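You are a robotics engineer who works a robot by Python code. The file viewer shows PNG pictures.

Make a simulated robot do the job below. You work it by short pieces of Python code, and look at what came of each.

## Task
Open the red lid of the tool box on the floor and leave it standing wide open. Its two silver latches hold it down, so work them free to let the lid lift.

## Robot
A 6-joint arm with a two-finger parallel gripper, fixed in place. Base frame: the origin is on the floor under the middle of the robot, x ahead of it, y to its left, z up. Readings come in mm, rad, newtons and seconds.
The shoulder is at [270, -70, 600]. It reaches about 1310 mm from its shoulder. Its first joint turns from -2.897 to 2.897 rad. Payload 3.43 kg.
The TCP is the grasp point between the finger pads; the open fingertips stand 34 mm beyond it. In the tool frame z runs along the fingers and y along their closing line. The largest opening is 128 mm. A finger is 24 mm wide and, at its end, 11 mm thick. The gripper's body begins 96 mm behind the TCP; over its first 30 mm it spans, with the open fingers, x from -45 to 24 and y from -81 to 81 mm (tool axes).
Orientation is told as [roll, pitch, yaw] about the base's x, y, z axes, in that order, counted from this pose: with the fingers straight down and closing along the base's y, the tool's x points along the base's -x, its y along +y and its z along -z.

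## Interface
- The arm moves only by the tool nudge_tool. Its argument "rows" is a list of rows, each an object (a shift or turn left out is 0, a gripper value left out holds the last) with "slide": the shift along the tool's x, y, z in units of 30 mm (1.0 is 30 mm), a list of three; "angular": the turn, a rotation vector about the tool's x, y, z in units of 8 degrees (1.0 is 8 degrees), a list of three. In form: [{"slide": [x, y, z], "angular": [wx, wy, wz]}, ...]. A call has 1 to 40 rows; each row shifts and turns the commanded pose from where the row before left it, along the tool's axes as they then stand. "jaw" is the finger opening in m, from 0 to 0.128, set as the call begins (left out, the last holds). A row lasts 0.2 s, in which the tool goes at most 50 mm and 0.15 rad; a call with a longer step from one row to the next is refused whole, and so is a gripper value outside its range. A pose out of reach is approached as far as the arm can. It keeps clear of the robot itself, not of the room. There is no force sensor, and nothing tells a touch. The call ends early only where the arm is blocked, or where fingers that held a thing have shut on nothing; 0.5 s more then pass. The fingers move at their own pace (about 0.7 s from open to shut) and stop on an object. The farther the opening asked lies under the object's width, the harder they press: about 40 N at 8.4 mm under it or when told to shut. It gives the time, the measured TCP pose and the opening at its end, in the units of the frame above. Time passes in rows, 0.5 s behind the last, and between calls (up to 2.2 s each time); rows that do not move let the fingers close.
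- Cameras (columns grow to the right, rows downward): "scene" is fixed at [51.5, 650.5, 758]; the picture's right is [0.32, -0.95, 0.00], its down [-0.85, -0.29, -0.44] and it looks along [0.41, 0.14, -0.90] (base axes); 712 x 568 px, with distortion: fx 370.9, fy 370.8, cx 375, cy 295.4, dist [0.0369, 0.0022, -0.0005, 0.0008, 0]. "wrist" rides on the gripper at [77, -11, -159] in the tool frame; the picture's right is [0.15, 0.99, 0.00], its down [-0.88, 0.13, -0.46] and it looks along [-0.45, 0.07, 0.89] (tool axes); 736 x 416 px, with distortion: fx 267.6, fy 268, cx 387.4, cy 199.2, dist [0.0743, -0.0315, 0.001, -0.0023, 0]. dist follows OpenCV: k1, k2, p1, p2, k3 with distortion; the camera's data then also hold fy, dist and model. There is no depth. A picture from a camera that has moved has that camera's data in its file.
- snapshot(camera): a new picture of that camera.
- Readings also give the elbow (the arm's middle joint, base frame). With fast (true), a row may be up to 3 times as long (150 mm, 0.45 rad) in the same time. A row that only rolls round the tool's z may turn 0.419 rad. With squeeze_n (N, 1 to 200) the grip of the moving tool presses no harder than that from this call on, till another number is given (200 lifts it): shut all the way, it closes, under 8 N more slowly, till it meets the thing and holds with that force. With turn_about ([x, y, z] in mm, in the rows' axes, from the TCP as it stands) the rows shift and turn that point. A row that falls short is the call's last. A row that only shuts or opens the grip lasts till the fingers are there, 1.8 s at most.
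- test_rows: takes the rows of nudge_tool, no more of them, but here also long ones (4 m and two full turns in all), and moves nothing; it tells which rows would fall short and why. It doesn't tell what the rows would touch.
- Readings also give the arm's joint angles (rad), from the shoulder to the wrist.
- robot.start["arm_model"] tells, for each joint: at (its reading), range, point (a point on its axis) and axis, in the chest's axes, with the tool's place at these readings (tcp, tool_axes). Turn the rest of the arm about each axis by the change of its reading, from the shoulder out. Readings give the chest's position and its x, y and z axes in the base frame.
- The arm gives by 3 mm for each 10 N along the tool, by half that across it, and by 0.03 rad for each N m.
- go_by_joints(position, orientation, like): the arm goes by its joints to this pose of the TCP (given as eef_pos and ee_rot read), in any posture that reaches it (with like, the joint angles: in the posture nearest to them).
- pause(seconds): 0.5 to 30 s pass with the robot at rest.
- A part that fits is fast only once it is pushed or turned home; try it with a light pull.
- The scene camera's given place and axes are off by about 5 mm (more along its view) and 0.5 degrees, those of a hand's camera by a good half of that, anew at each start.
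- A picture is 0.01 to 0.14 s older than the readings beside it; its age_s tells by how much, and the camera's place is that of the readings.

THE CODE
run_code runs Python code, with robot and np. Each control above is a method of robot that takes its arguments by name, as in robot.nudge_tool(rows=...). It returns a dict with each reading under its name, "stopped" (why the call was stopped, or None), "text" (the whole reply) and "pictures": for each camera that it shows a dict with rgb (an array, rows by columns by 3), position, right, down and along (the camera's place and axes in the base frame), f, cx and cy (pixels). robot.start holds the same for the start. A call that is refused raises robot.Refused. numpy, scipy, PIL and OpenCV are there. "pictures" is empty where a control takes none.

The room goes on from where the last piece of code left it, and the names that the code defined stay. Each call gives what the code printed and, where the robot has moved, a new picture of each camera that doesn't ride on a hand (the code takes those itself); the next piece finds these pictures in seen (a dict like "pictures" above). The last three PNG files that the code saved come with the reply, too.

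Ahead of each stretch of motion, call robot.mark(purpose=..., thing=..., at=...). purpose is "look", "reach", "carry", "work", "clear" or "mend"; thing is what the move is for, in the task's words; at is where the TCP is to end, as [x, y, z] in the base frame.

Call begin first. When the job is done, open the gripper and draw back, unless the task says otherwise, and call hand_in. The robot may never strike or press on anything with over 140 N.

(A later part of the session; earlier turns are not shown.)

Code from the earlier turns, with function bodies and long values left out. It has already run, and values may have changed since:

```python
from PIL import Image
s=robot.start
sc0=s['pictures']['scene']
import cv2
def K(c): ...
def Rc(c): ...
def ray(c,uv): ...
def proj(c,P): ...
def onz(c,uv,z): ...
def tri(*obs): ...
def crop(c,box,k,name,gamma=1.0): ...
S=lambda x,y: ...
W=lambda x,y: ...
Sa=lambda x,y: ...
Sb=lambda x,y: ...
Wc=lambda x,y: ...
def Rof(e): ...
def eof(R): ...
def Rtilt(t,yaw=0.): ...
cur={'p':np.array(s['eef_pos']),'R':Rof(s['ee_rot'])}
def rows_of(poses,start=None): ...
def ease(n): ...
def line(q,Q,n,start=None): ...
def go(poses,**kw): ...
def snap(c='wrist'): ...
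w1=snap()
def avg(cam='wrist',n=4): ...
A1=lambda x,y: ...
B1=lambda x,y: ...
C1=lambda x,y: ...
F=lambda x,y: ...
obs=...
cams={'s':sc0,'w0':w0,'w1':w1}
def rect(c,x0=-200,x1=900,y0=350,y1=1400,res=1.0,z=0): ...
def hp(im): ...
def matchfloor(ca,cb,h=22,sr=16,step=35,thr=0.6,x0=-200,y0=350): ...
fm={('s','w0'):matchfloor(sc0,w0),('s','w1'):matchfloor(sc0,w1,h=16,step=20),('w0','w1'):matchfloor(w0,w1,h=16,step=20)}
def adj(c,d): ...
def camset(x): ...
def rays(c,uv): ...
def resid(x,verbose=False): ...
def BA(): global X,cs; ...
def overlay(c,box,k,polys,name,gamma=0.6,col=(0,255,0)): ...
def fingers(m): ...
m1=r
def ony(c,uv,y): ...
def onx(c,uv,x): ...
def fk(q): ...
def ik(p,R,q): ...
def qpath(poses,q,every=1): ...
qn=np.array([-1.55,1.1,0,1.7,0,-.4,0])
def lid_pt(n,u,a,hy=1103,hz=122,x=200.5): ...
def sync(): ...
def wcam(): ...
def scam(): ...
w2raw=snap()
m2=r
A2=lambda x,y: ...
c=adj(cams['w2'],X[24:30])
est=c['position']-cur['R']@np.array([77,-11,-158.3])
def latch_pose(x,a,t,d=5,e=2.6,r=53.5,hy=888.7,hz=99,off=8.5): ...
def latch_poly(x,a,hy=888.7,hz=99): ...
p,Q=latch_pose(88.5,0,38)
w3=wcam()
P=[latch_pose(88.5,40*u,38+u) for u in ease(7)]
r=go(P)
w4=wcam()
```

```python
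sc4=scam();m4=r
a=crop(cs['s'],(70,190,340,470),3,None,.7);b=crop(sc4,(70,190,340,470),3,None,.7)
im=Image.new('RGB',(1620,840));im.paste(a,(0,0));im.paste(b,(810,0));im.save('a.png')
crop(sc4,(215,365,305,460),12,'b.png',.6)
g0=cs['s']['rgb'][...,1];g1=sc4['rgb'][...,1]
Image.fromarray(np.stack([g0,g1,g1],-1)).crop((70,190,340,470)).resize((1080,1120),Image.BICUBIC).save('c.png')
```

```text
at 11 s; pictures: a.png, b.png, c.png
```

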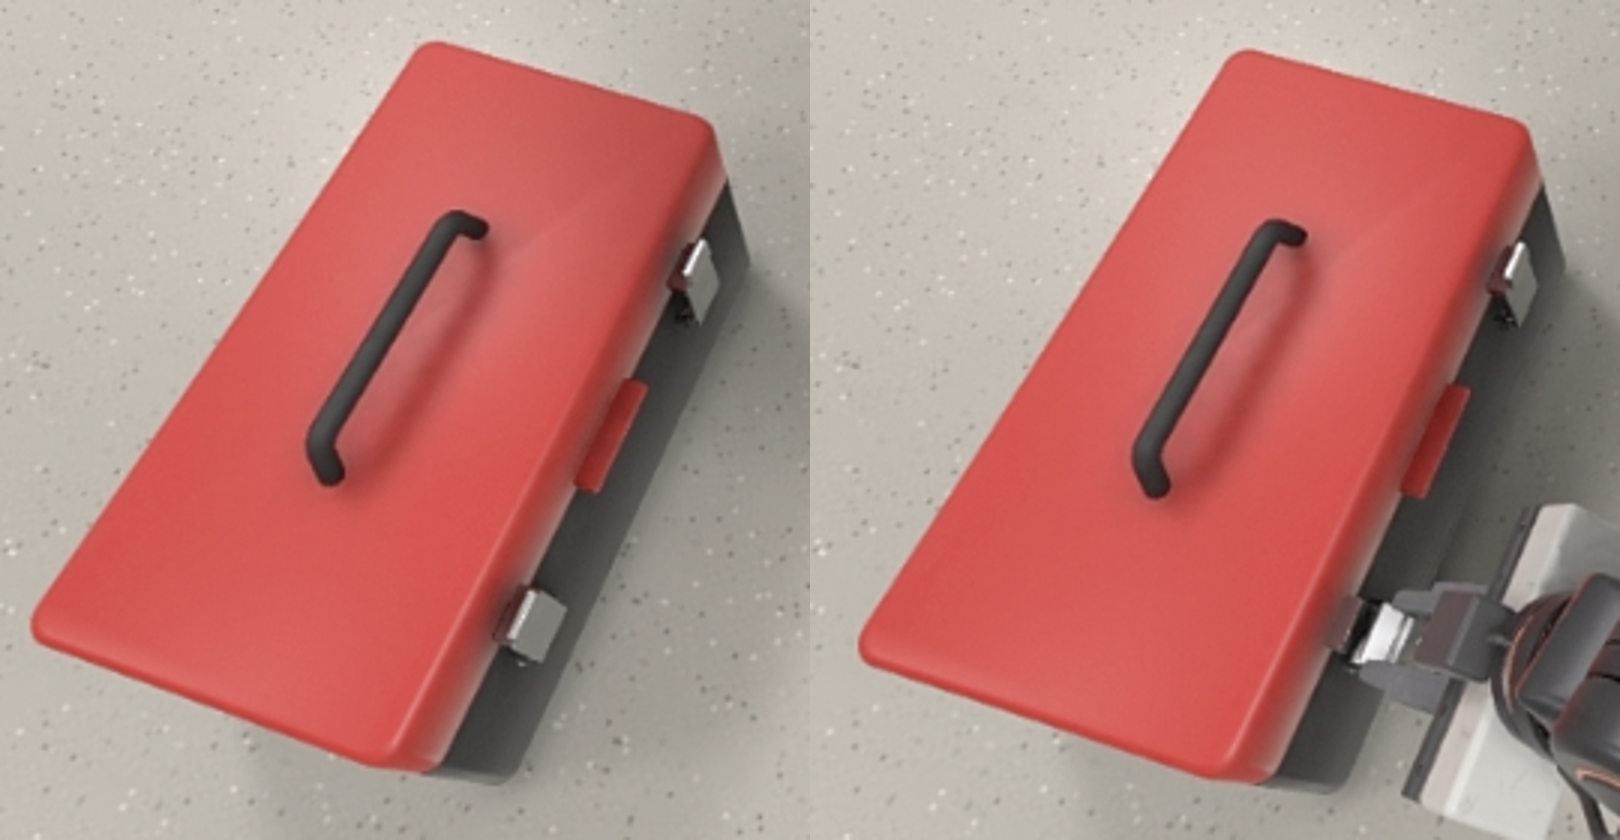

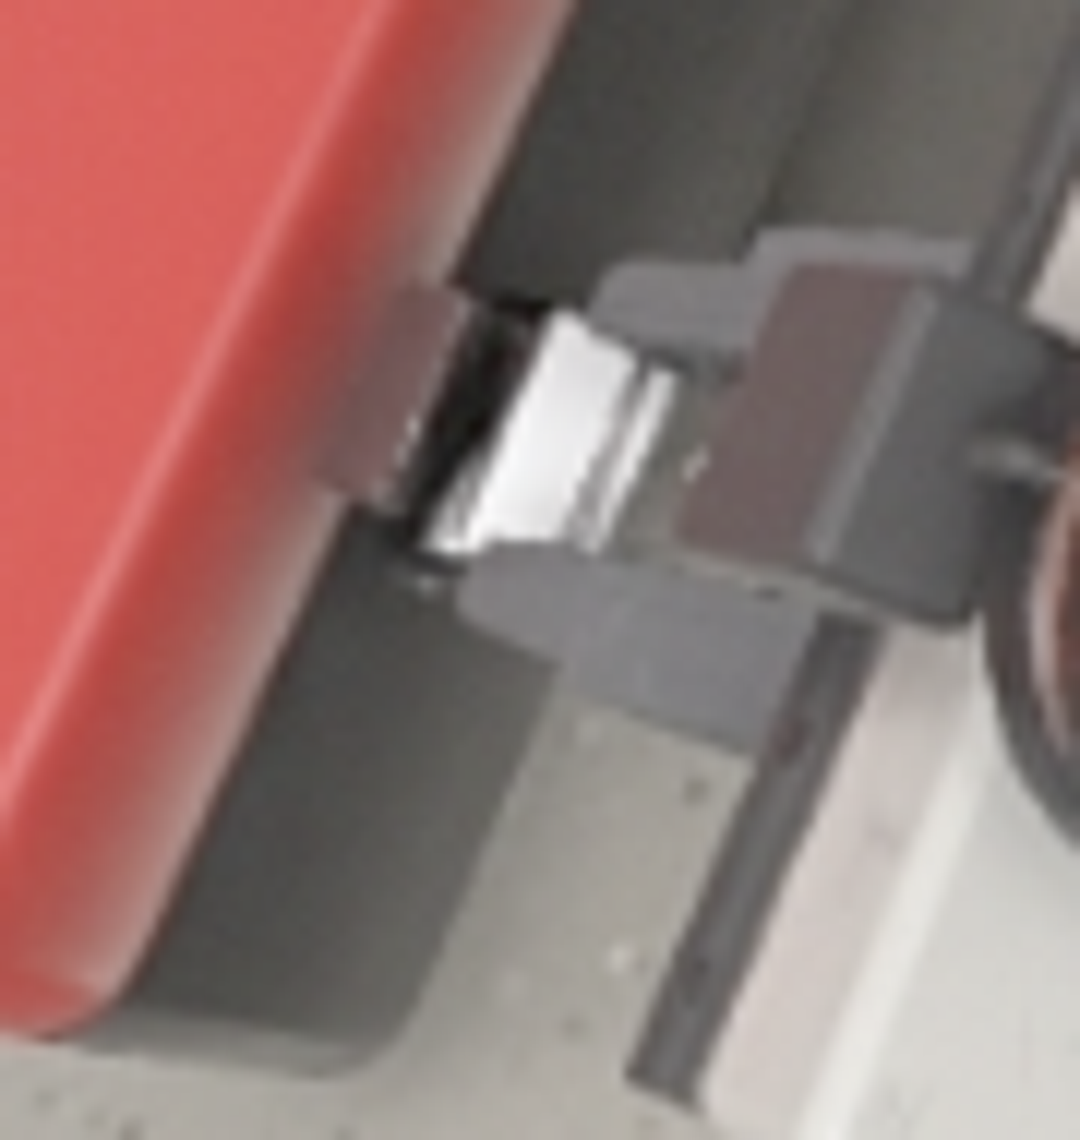

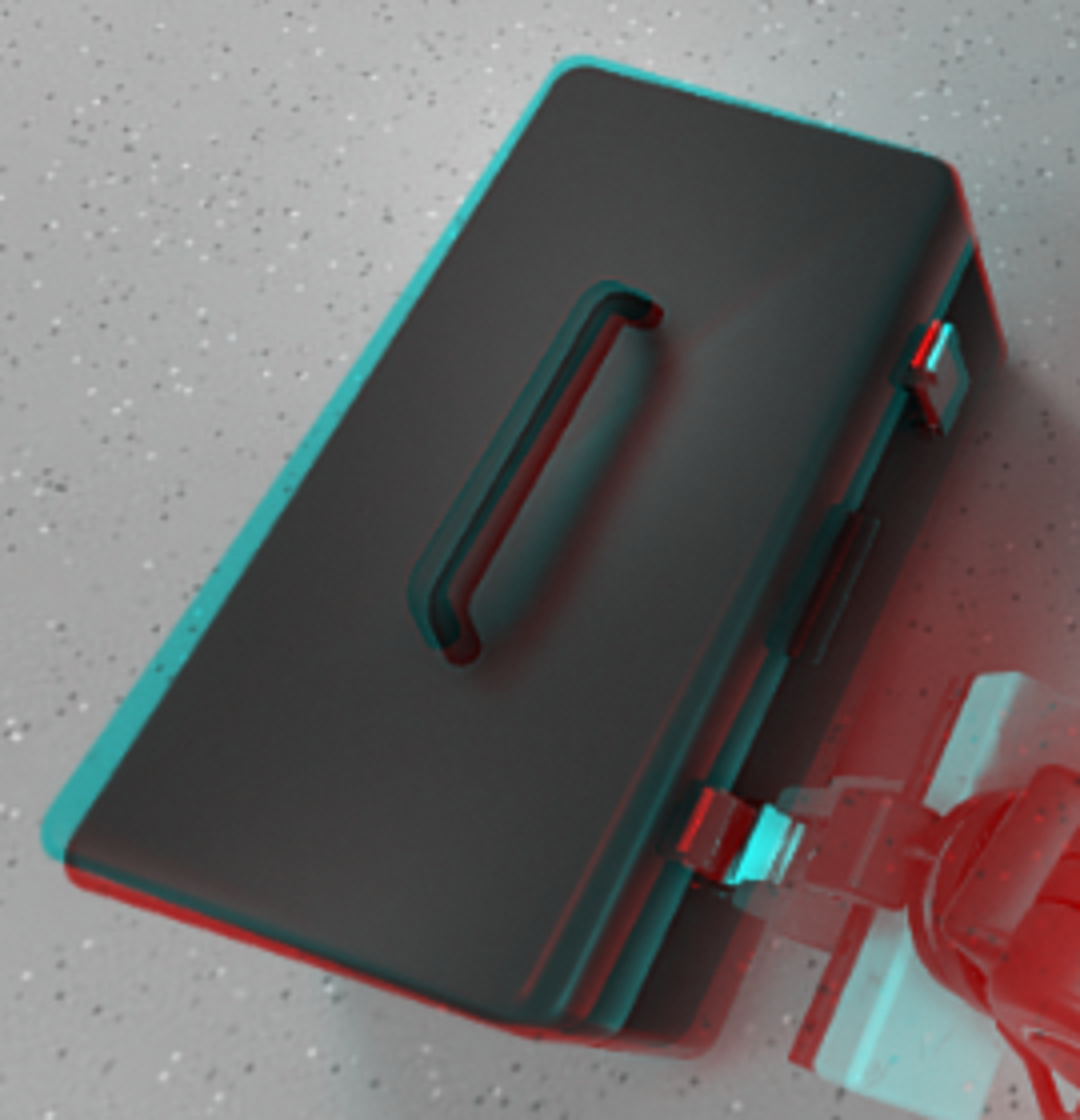

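```python
def redness(im):
    im=im.astype('f4'); return np.clip((im[...,0]-im[...,1])/(im[...,0]+im[...,1]+1)/0.5,0,1).astype('f4')
def boxpose(c):
    x0,y0=-60,840
    a=redness(rect(cs['s'],x0,460,y0,1160,1.,175));b=redness(rect(c,x0,460,y0,1160,1.,175))
    Wm=np.eye(2,3,dtype='f4');mask=np.zeros(a.shape,np.uint8);mask[75:]=1
    for sg in (6,2):
        _,Wm=cv2.findTransformECC(cv2.GaussianBlur(a,(0,0),sg),cv2.GaussianBlur(b,(0,0),sg),Wm,cv2.MOTION_EUCLIDEAN,(3,200,1e-7),mask,1)
    R=np.eye(3);R[:2,:2]=Wm[:,:2];o=np.array([x0,y0,0.]);t=o+np.r_[Wm[:,2],0]-R@o
    return R,t
def Bx(P): return np.array(P,float)@BT[0].T+BT[1]
def byaw(): return np.degrees(np.arctan2(BT[0][1,0],BT[0][0,0]))
BT=boxpose(sc4);print(byaw(),Bx([88.6,888.7,99]),Bx([312.8,889.5,99]),Bx([200.5,999.5,0]))
overlay(w4,(0,0,736,416),2,[Bx(latch_poly(88.6,27)),Bx(latch_poly(312.8,0,hy=889.5))],'b.png',0.7)
overlay(w4,(280,100,520,280),5,[Bx(latch_poly(88.6,27))],'a.png',0.55)
h=Bx([88.6,888.7,99])
P=[latch_pose(88.5,28+44*u,39-2*u,hy=h[1],r=52+1.5*u) for u in ease(7)]
print(cur['p'],[p for p,_ in P]);print(robot.test_rows(rows=rows_of(P))['text'])
```

```text
1.530970470593287 [ 88.4 876.   99. ] [312.5 882.8  99. ] [197.3 989.8   0. ]
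[ 88.5 827.8 155. ] [array([ 88.5, 822.1, 159.9]), array([ 88.5, 818.1, 156.4]), array([ 88.5, 812.8, 150.5]), array([ 88.5, 808.6, 143.8]), array([ 88.5, 805.3, 136.5]), array([ 88.5, 803.8, 131.3]), array([ 88.5, 803.3, 128.6])]
every row is in reach
at 11 s; pictures: scene, b.png, a.png
```

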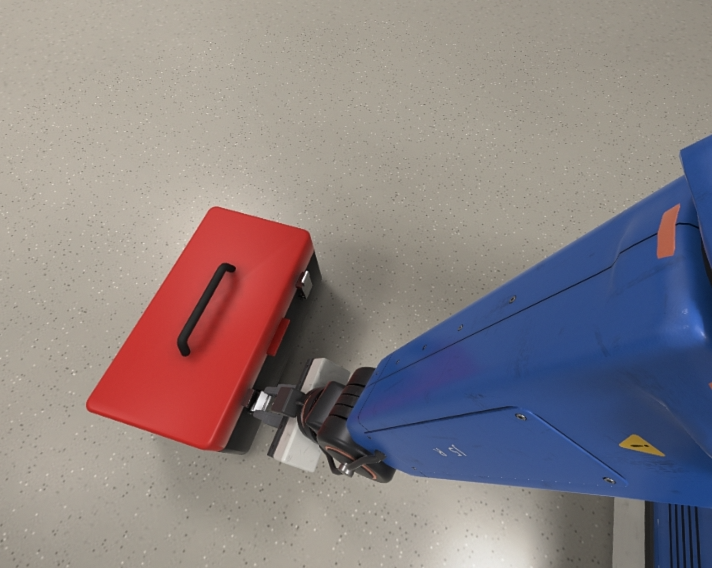

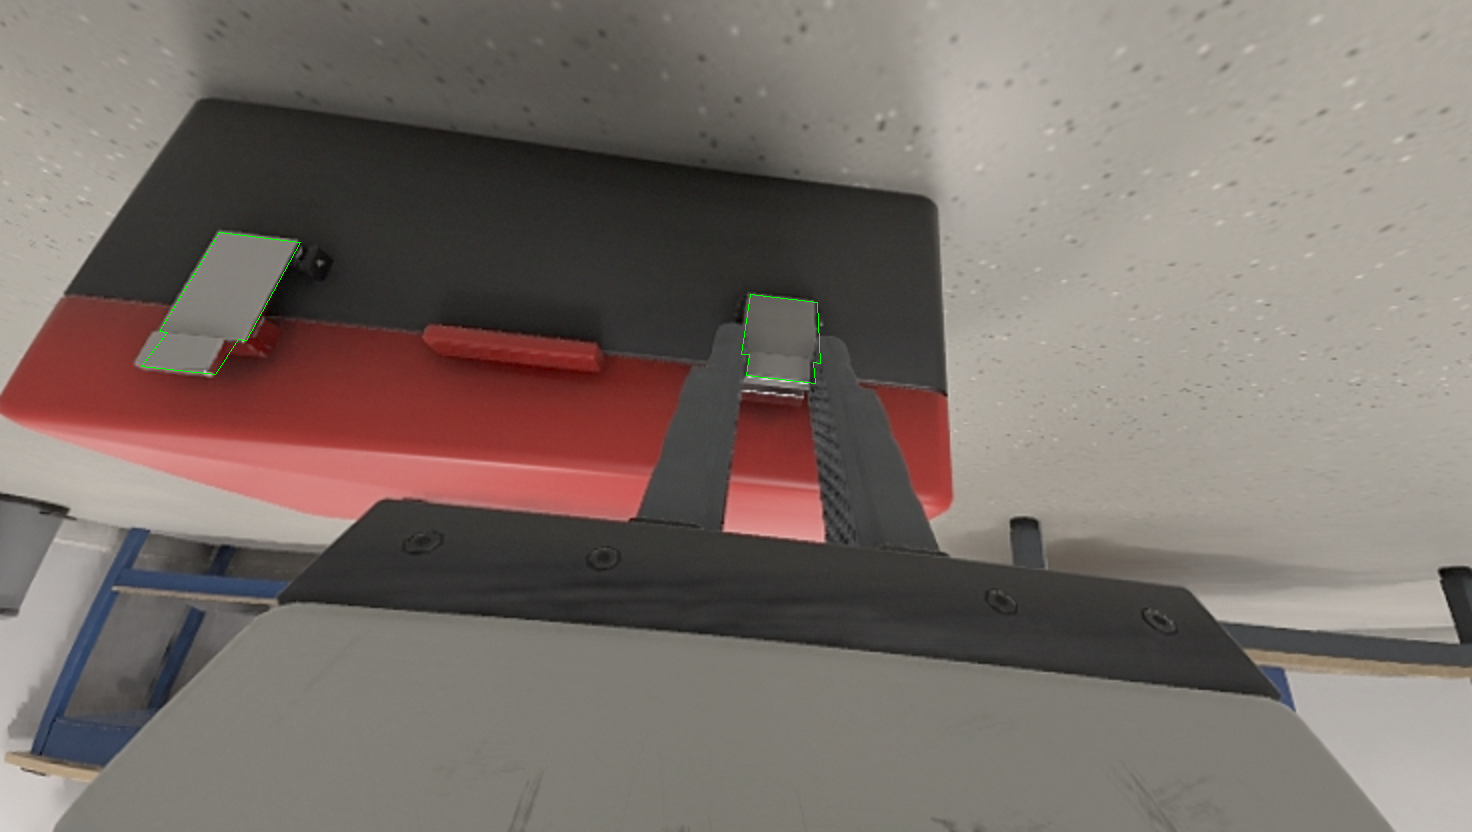

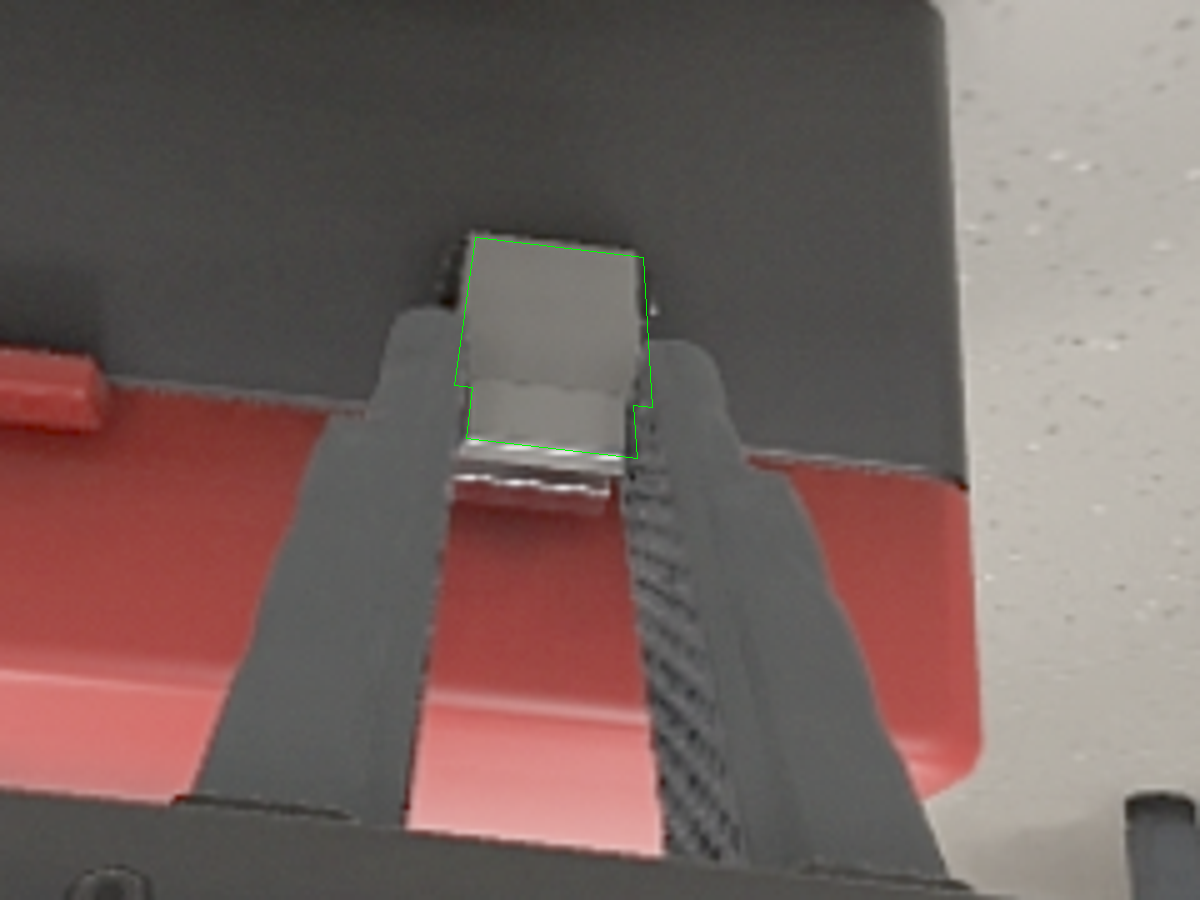

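```python
P=[latch_pose(88.7,26+46*u,39-2*u,hy=h[1],r=51+2*u) for u in ease(8)]
robot.mark(purpose='work',thing='first silver latch of the tool box',at=P[-1][0].tolist())
r=go(P,squeeze_n=7)
w5=wcam();sc5=scam();BT=boxpose(sc5);print(byaw(),Bx([88.6,888.7,99]),Bx([312.8,889.5,99]),Bx([200.5,999.5,0]))
overlay(w5,(0,0,736,416),2,[Bx(latch_poly(88.6,72)),Bx(latch_poly(312.8,0,hy=889.5))],'b.png',0.7)
overlay(sc5,(215,365,305,460),10,[Bx(latch_poly(88.6,72))],'a.png',.6)
```

```text
stopped None t 12.6 pos [88.5, 800.8, 130.1] err [-0.2 -3.   1.6] rot err deg [0.3 0.5 0.4] width 26.0 q [-1.815, 1.173, 0.0, 1.649, -2.728, 0.347, 2.946]
1.2836796877997114 [ 87.1 876.2  99. ] [311.2 882.   99. ] [196.5 989.4   0. ]
at 13 s; pictures: scene, b.png, a.png
```

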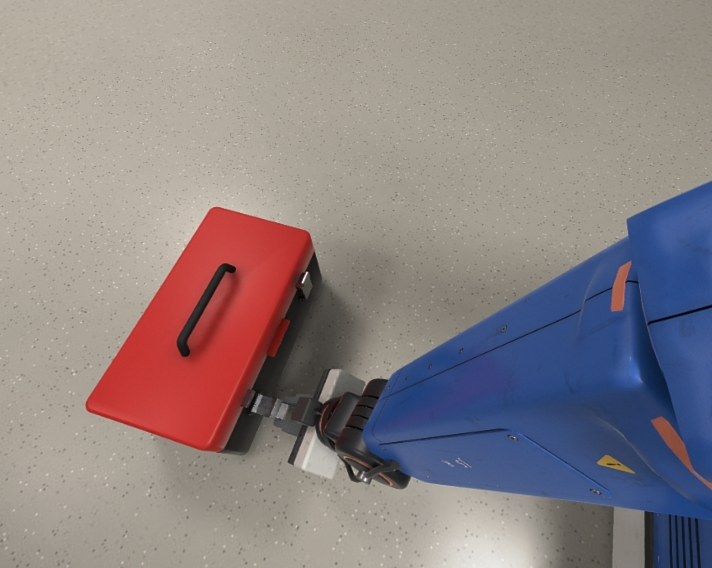

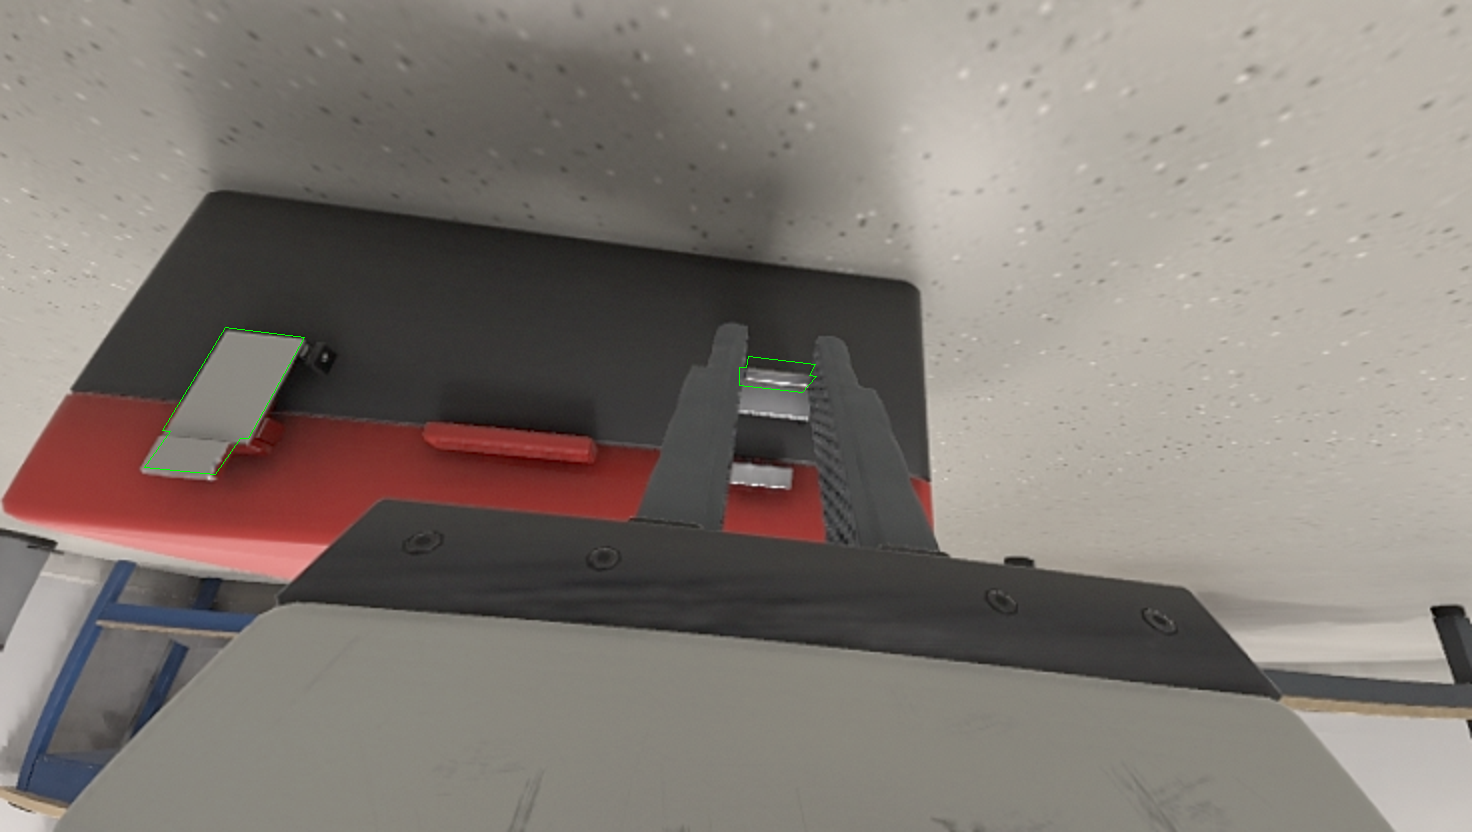

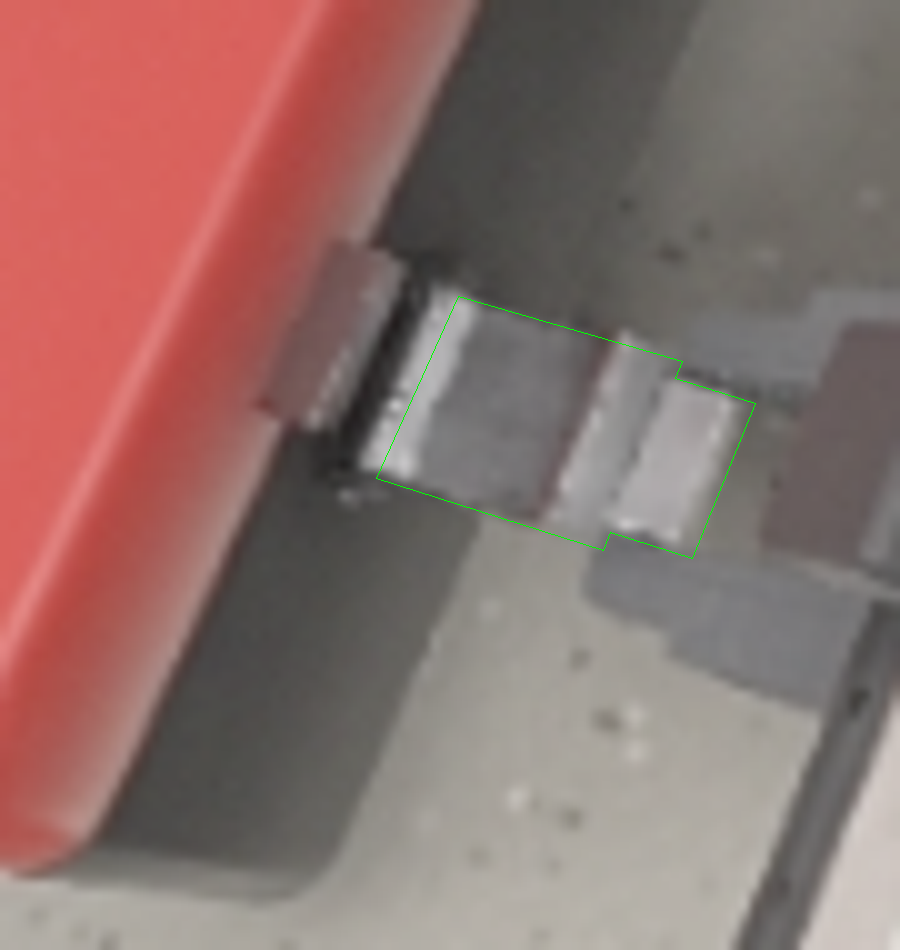

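```python
def Bpose(pq): return Bx(pq[0]),BT[0]@pq[1]
qa=ik(np.array([95,790,175.]),Rtilt(35),r['joint angles'])
g2=Bpose(latch_pose(312.9,0,40,hy=889.5));print(g2[0])
pre=(g2[0]-55*g2[1][:,2],g2[1])
qb=ik(*pre,qn)
with np.printoptions(precision=2): print(qa,qb)
for u in np.linspace(0,1,11):
    p,R=fk(qa+(qb-qa)*u);print(round(u,1),p,'tip',p+34*R[:,2],np.degrees(eof(R)))
```

```text
[312.  853.2 172.7]
[-1.81  1.09  0.    1.7  -2.63  0.28  2.85] [-1.51  1.04  0.    1.74 -0.17 -0.35  0.09]
0.0 [ 95. 790. 175.] tip [ 95.  809.5 147.1] [  0. -35.  90.]
0.1 [128.6 776.6 166.8] tip [130.1 793.8 137.4] [ -2.9 -30.3  90.6]
0.2 [153.  762.7 160.3] tip [154.9 777.5 129.7] [ -3.5 -25.8  90.7]
0.3 [169.6 751.5 156.5] tip [170.8 764.4 125. ] [ -2.2 -22.3  90.7]
0.4 [181.  745.7 155.9] tip [180.6 757.5 124. ] [  0.3 -20.3  90.8]
0.5 [190.2 746.6 158.9] tip [188.1 758.3 127. ] [  3.3 -20.3  90.8]
0.6 [200.8 754.4 165.3] tip [197.2 767.2 134. ] [  5.9 -22.2  90.7]
0.7 [216.2 768.2 175. ] tip [211.7 782.8 144.6] [  7.5 -25.7  90.5]
0.8 [239.1 785.5 187. ] tip [234.6 802.5 157.9] [  7.5 -30.3  90.2]
0.9 [271.2 803.3 200.7] tip [268.  822.9 173.1] [  5.1 -35.4  90.3]
1.0 [312.8 817.8 214.8] tip [312.3 839.7 188.7] [  0.  -40.   91.3]
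at 13 s; pictures: none, as the robot has not moved
```

```python
robot.mark(purpose='clear',thing='first silver latch of the tool box',at=[89,788,168])
r=go([(cur['p'],cur['R'])]*2+line([89,788,168],Rtilt(35),4),jaw=0.05,squeeze_n=12)
w6=wcam();sc6=scam();BT=boxpose(sc6);print(byaw(),Bx([88.6,888.7,99]),Bx([312.8,889.5,99]),Bx([200.5,999.5,0]))
overlay(w6,(0,0,736,416),2,[Bx(latch_poly(88.6,67)),Bx(latch_poly(312.8,0,hy=889.5))],'b.png',0.7)
```

```text
stopped None t 14.7 pos [89.0, 787.5, 166.5] err [ 0.  -0.5 -1.5] rot err deg [0.3 0.3 0.2] width 50.0 q [-1.819, 1.1, 0.0, 1.703, -2.655, 0.298, 2.876]
1.2595990083458846 [ 87.  876.3  99. ] [311.2 882.1  99. ] [196.5 989.6   0. ]
at 15 s; pictures: scene, b.png
```

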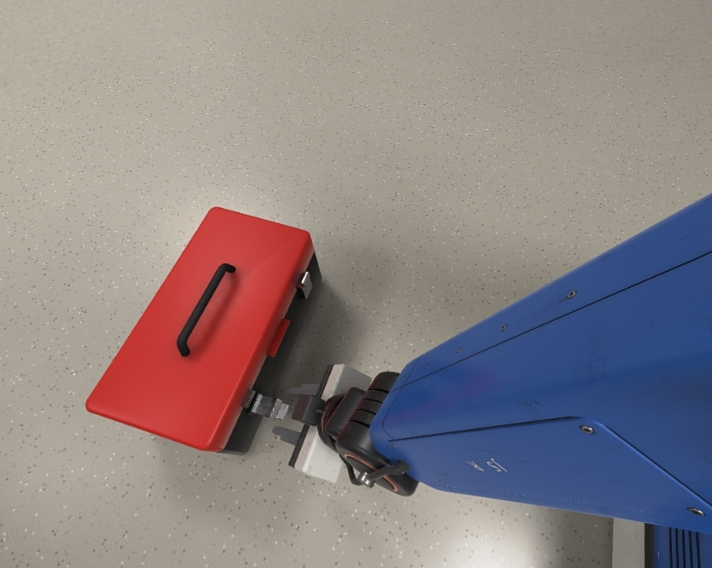

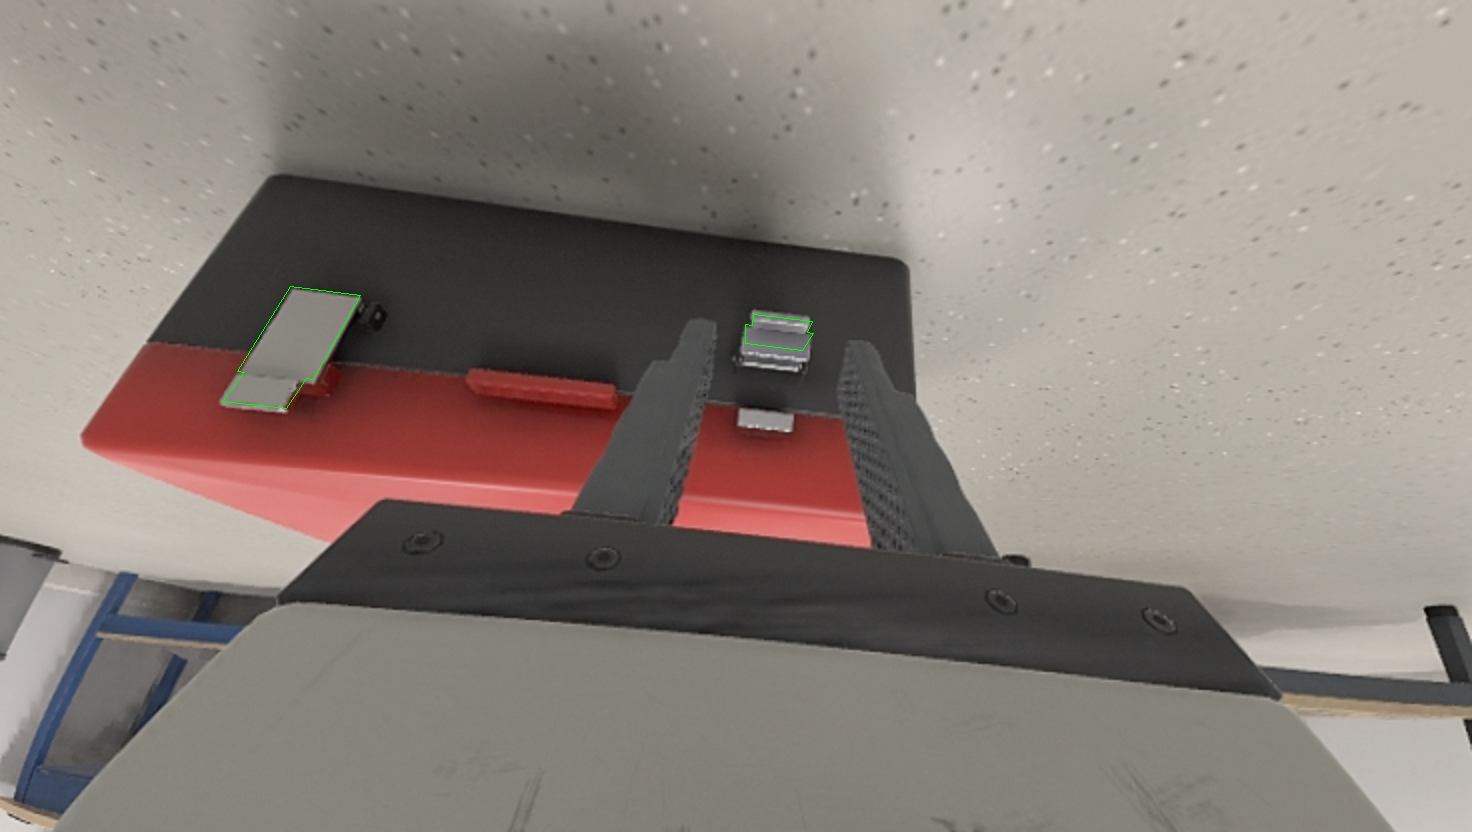

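```python
g2=Bpose(latch_pose(312.9,0,38,hy=889.5))
pre=(g2[0]-50*g2[1][:,2],g2[1]);qb=ik(*pre,qn)
robot.mark(purpose='reach',thing='second silver latch of the tool box',at=g2[0].tolist())
try:
    r=robot.go_by_joints(position=pre[0].tolist(),orientation=eof(pre[1]).tolist(),like=qb.tolist())
    print(r['text'],pre[0],eof(pre[1]).tolist());cur['p'],cur['R']=pre;cur['m']=r
    w7=wcam()
    overlay(w7,(0,0,736,416),2,[Bx(latch_poly(88.6,67)),Bx(latch_poly(312.8,0,hy=889.5))]+fingers(r),'b.png',0.7)
    overlay(w7,(280,100,520,280),5,[Bx(latch_poly(312.8,0,hy=889.5))]+fingers(r),'a.png',0.6)
except robot.Refused as e: print('refused',e)
```

```text
t: 19.6
eef_pos: [313.7, 823.1, 212.7]
ee_rot: [0.001, -0.658, 1.596]
width: 50.0
joint angles: [-1.508, 1.04, 0.0, 1.717, -0.192, -0.281, 0.115]
elbow: [301.4, 447.0, 850.1]
chest position: [270.8, 1.2, 599.6]
chest axes: [[1.0, 0.0, -0.0012], [0.0, 1.0, -0.0024], [0.0012, 0.0024, 1.0]] [312.6 823.2 212.8] [-2.220446049250313e-16, -0.6632251157578453, 1.592780472379176]
at 20 s; pictures: scene, b.png, a.png
```

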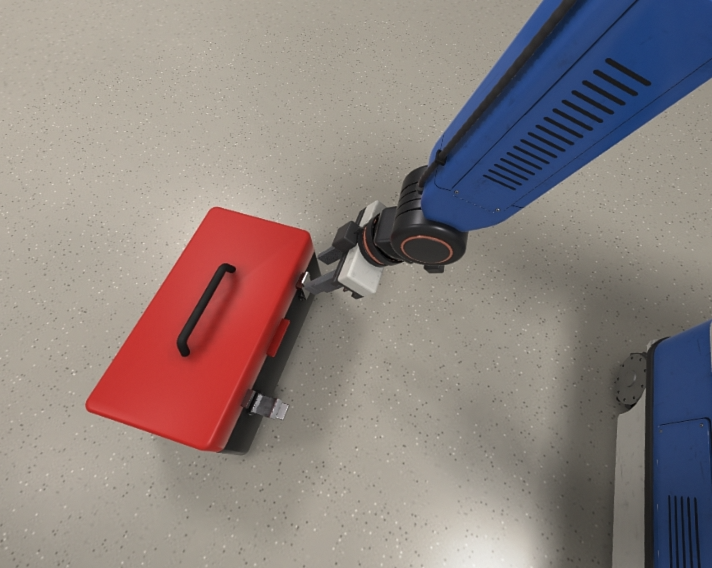

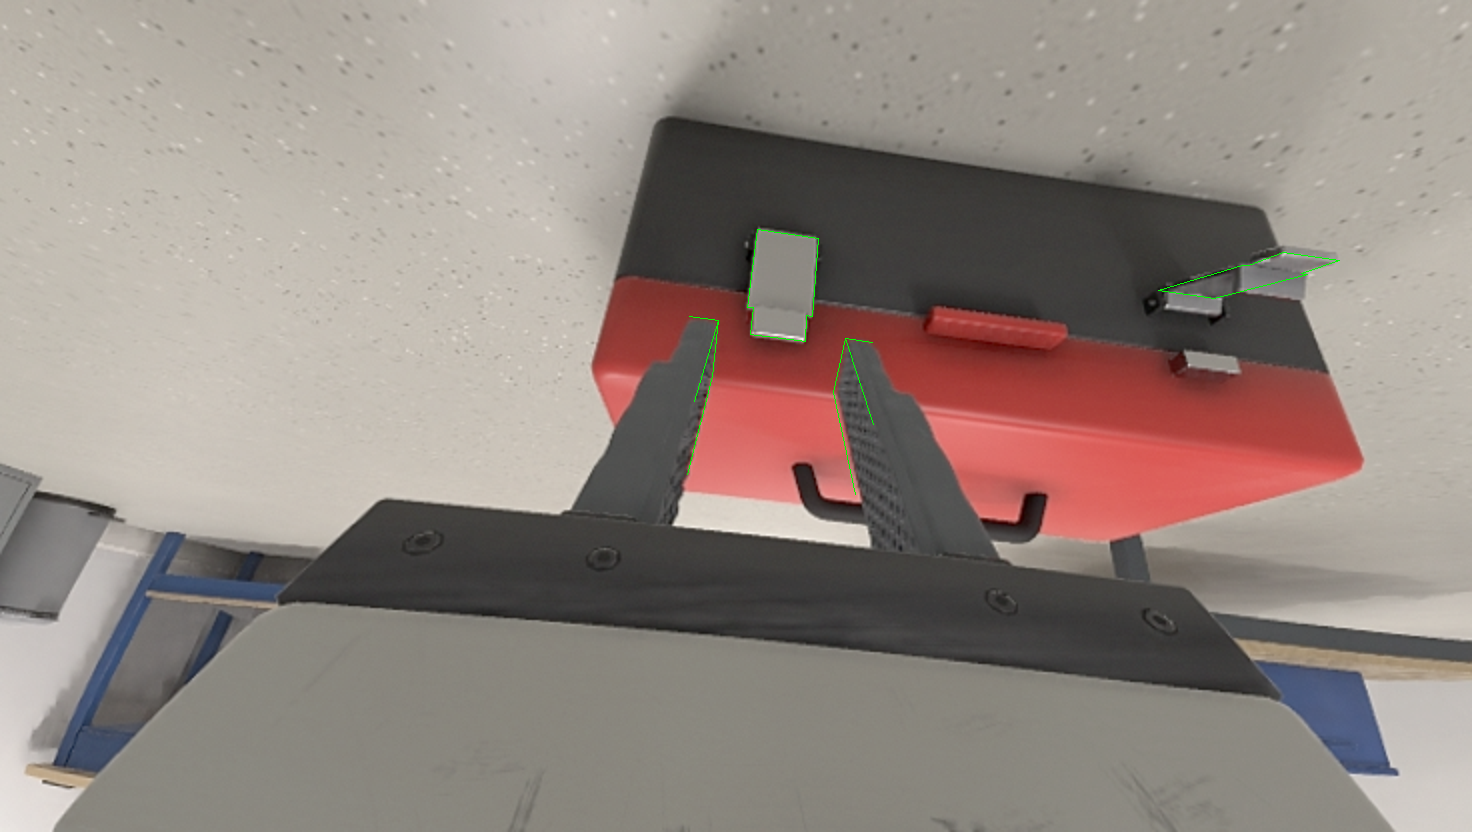

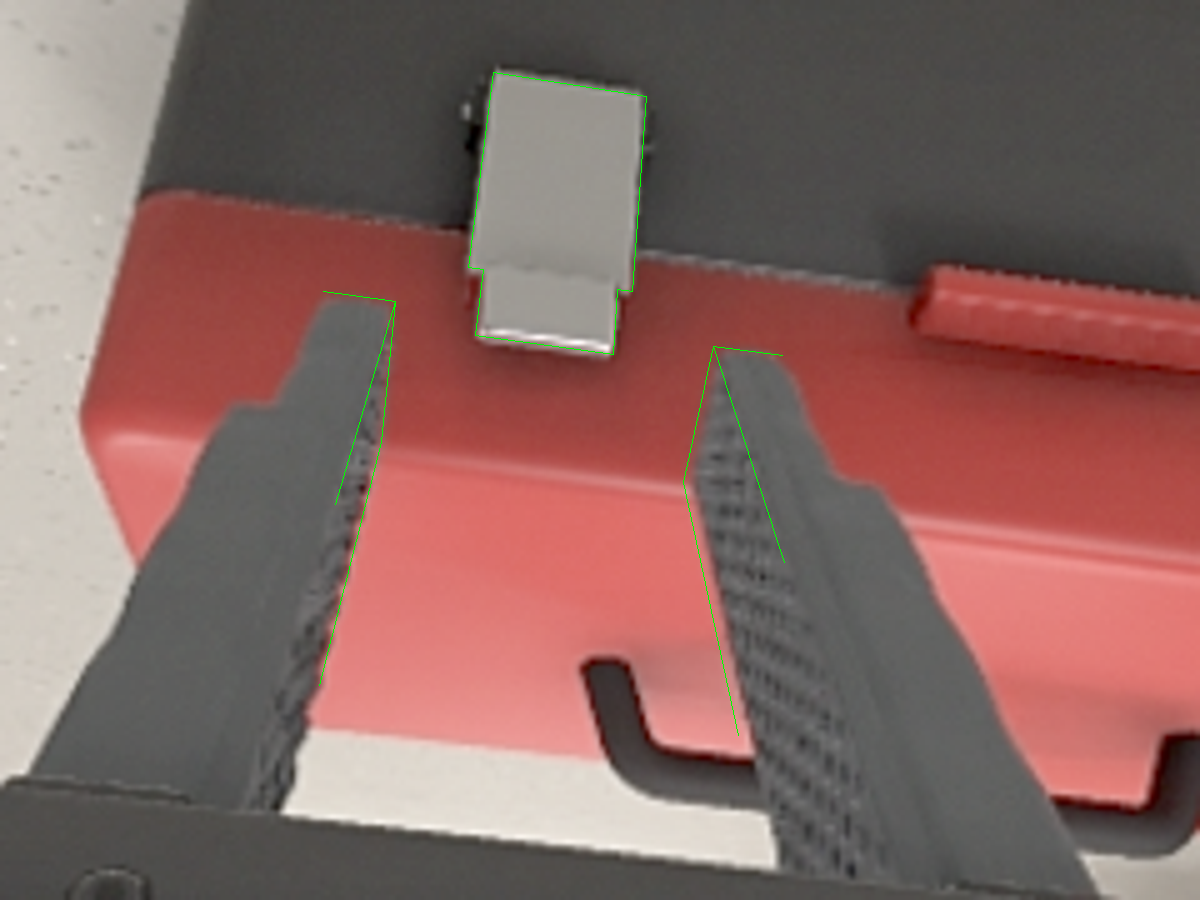

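```python
cur['p']=(cur['p']+np.array(r['eef_pos']))/2
r=go(line(*g2,6),jaw=0.04)
r=go([g2],jaw=0.0,squeeze_n=12)
w8=wcam()
overlay(w8,(280,100,520,280),5,[Bx(latch_poly(312.8,0,hy=889.5))]+fingers(r),'a.png',0.6)
```

```text
stopped None t 21.2 pos [311.1, 853.6, 172.6] err [-0.8 -0.4 -0.8] rot err deg [-0.  -0.1  0.2] width 41.3 q [-1.513, 1.129, 0.0, 1.607, -0.188, -0.264, 0.115]
stopped None t 22.8 pos [311.1, 853.3, 172.7] err [-0.8 -0.7 -0.7] rot err deg [-0.2  0.1  0.1] width 26.0 q [-1.513, 1.129, 0.0, 1.606, -0.202, -0.258, 0.133]
at 23 s; pictures: scene, a.png
```

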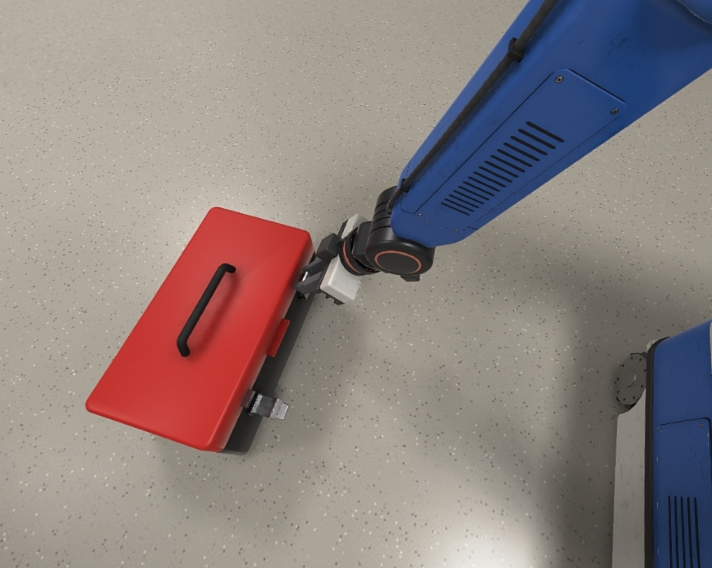

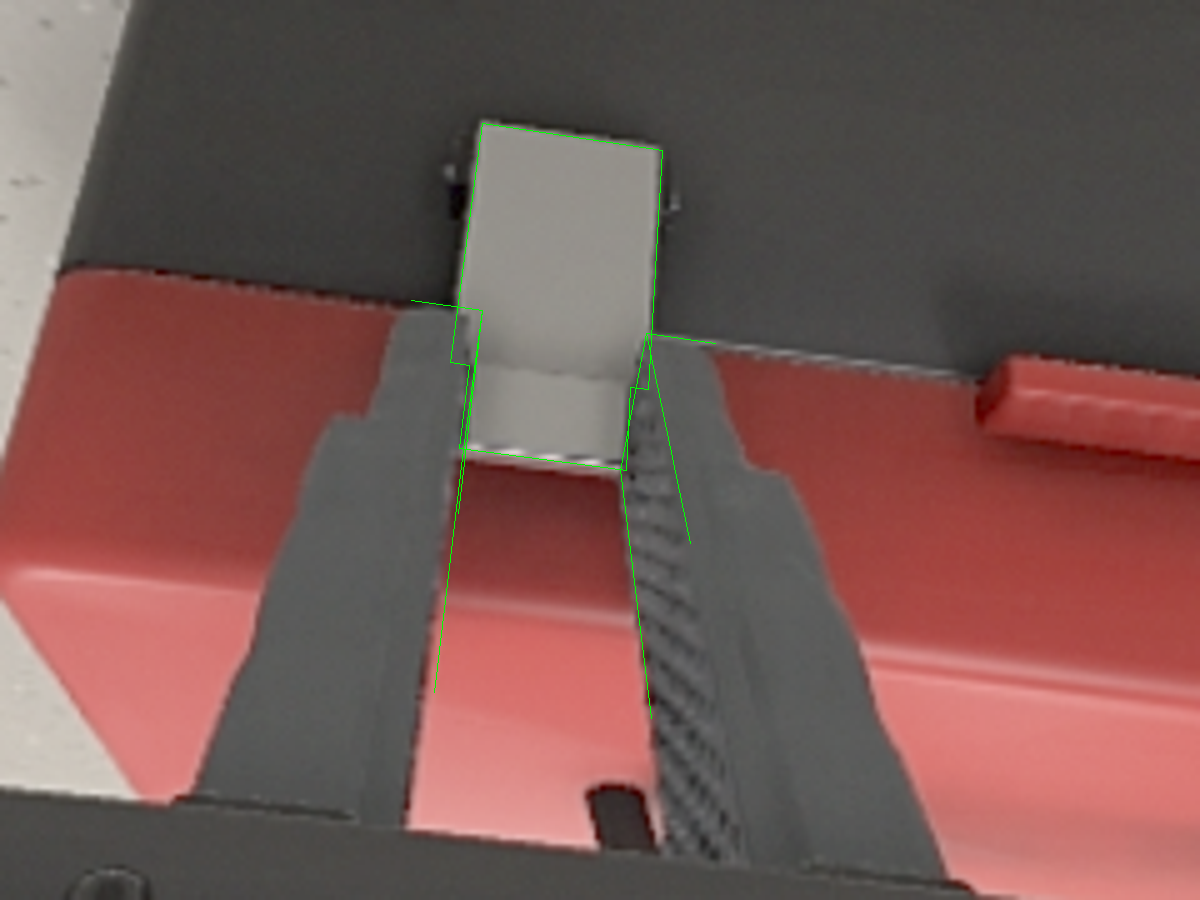

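```python
robot.mark(purpose='work',thing='second silver latch of the tool box',at=Bpose(latch_pose(312.9,70,72,hy=889.5))[0].tolist())
P=[Bpose(latch_pose(312.9,26*u,38+24*u,hy=889.5,r=53.5-min(1,6*u)*1.0)) for u in ease(6)]
r=go(P)
w9=wcam();sc9=scam();BT=boxpose(sc9);print(byaw(),Bx([88.6,888.7,99]),Bx([312.8,889.5,99]),Bx([200.5,999.5,0]))
overlay(w9,(0,0,736,416),2,[Bx(latch_poly(88.6,67)),Bx(latch_poly(312.8,26,hy=889.5))],'b.png',0.7)
```

```text
stopped None t 24.5 pos [311.7, 823.1, 157.5] err [-0.8 -1.9  4. ] rot err deg [ 0.4 -0.1  0.1] width 25.8 q [-1.503, 1.225, 0.0, 1.763, -0.099, -0.939, 0.012]
0.45079083220424865 [ 87.4 872.2  99. ] [311.6 874.8  99. ] [198.4 983.9   0. ]
at 24 s; pictures: scene, b.png
```

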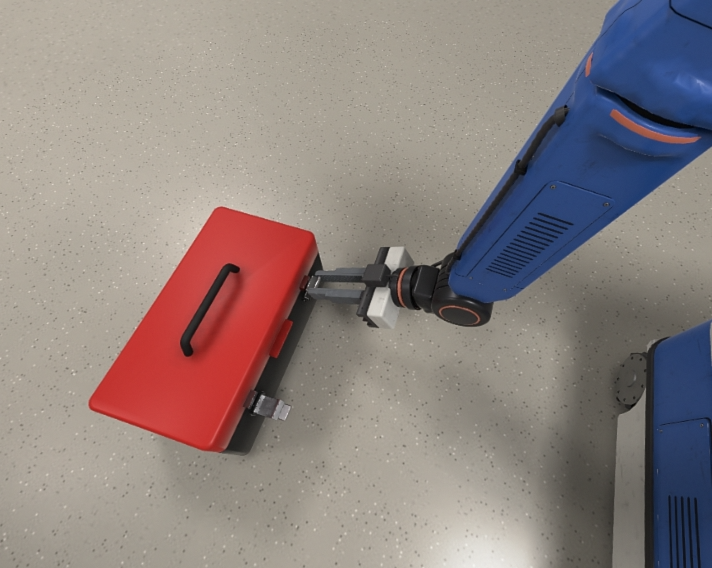

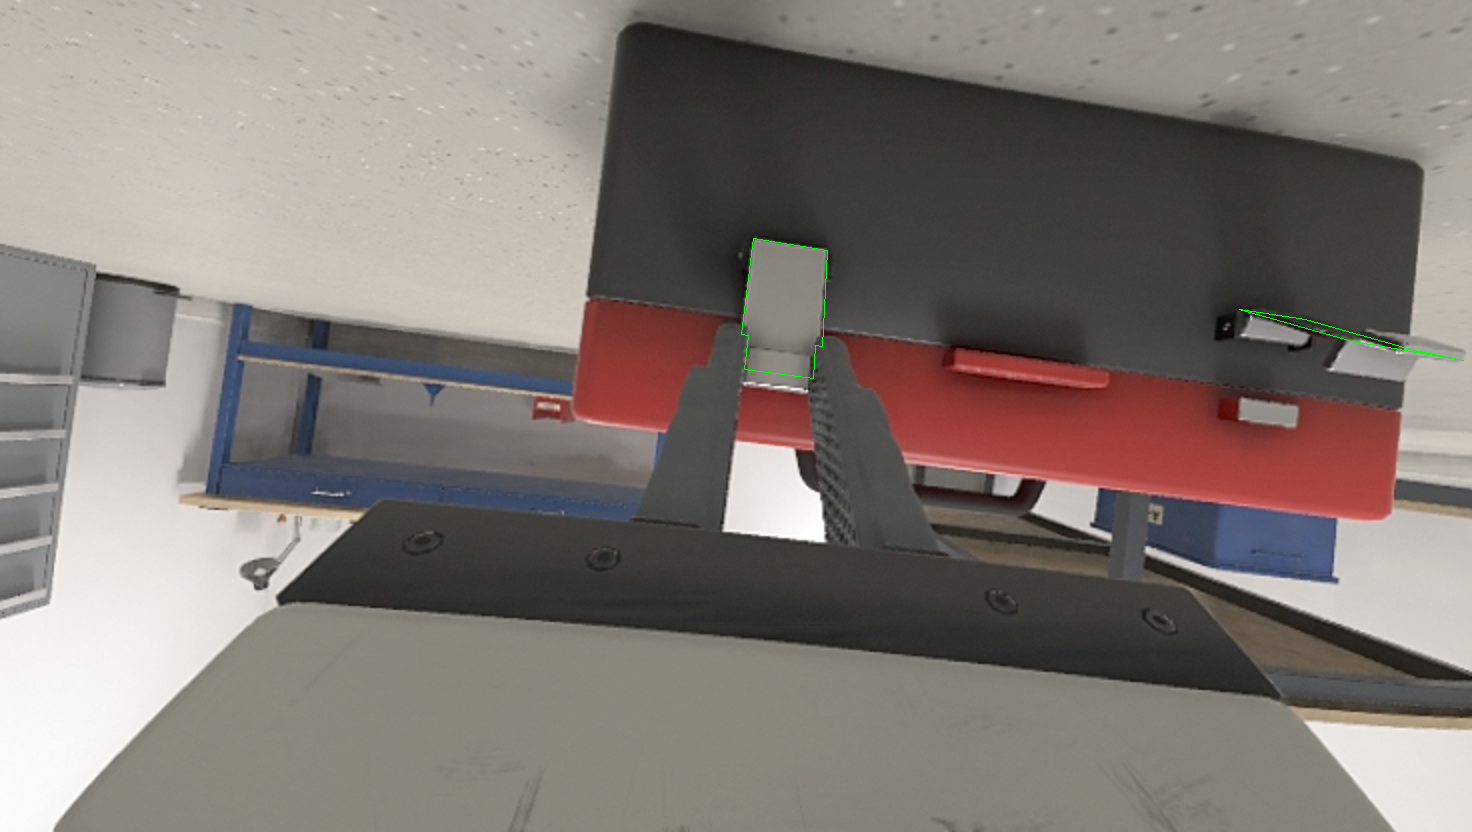

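```python
P=[Bpose(latch_pose(312.9,21+49*u,62+10*u,hy=889.5,r=51+2*u)) for u in ease(8)]
print(cur['p'],P[0][0],P[-1][0])
robot.mark(purpose='work',thing='second silver latch of the tool box',at=P[-1][0].tolist())
r=go(P,squeeze_n=8)
w10=wcam();sc10=scam();BT=boxpose(sc10);print(byaw(),Bx([88.6,888.7,99]),Bx([312.8,889.5,99]),Bx([200.5,999.5,0]))
overlay(w10,(0,0,736,416),2,[Bx(latch_poly(88.6,67)),Bx(latch_poly(312.8,68,hy=889.5))],'b.png',0.7)
crop(w9,(460,160,570,205),12,'a.png',.6)
crop(w7,(450,140,550,185),12,'c.png',.6)
```

```text
[312.5 825.  153.5] [312.1 819.9 153.2] [312.3 794.1 115.5]
stopped None t 26.3 pos [310.8, 793.4, 114.5] err [-1.5 -0.7 -1. ] rot err deg [ 0.1  0.  -0.2] width 25.8 q [-1.503, 1.349, 0.0, 1.765, -0.075, -1.234, 0.002]
0.4488634437167936 [ 87.8 871.7  99. ] [312.  874.2  99. ] [198.8 983.3   0. ]
at 26 s; pictures: scene, b.png, a.png, c.png
```

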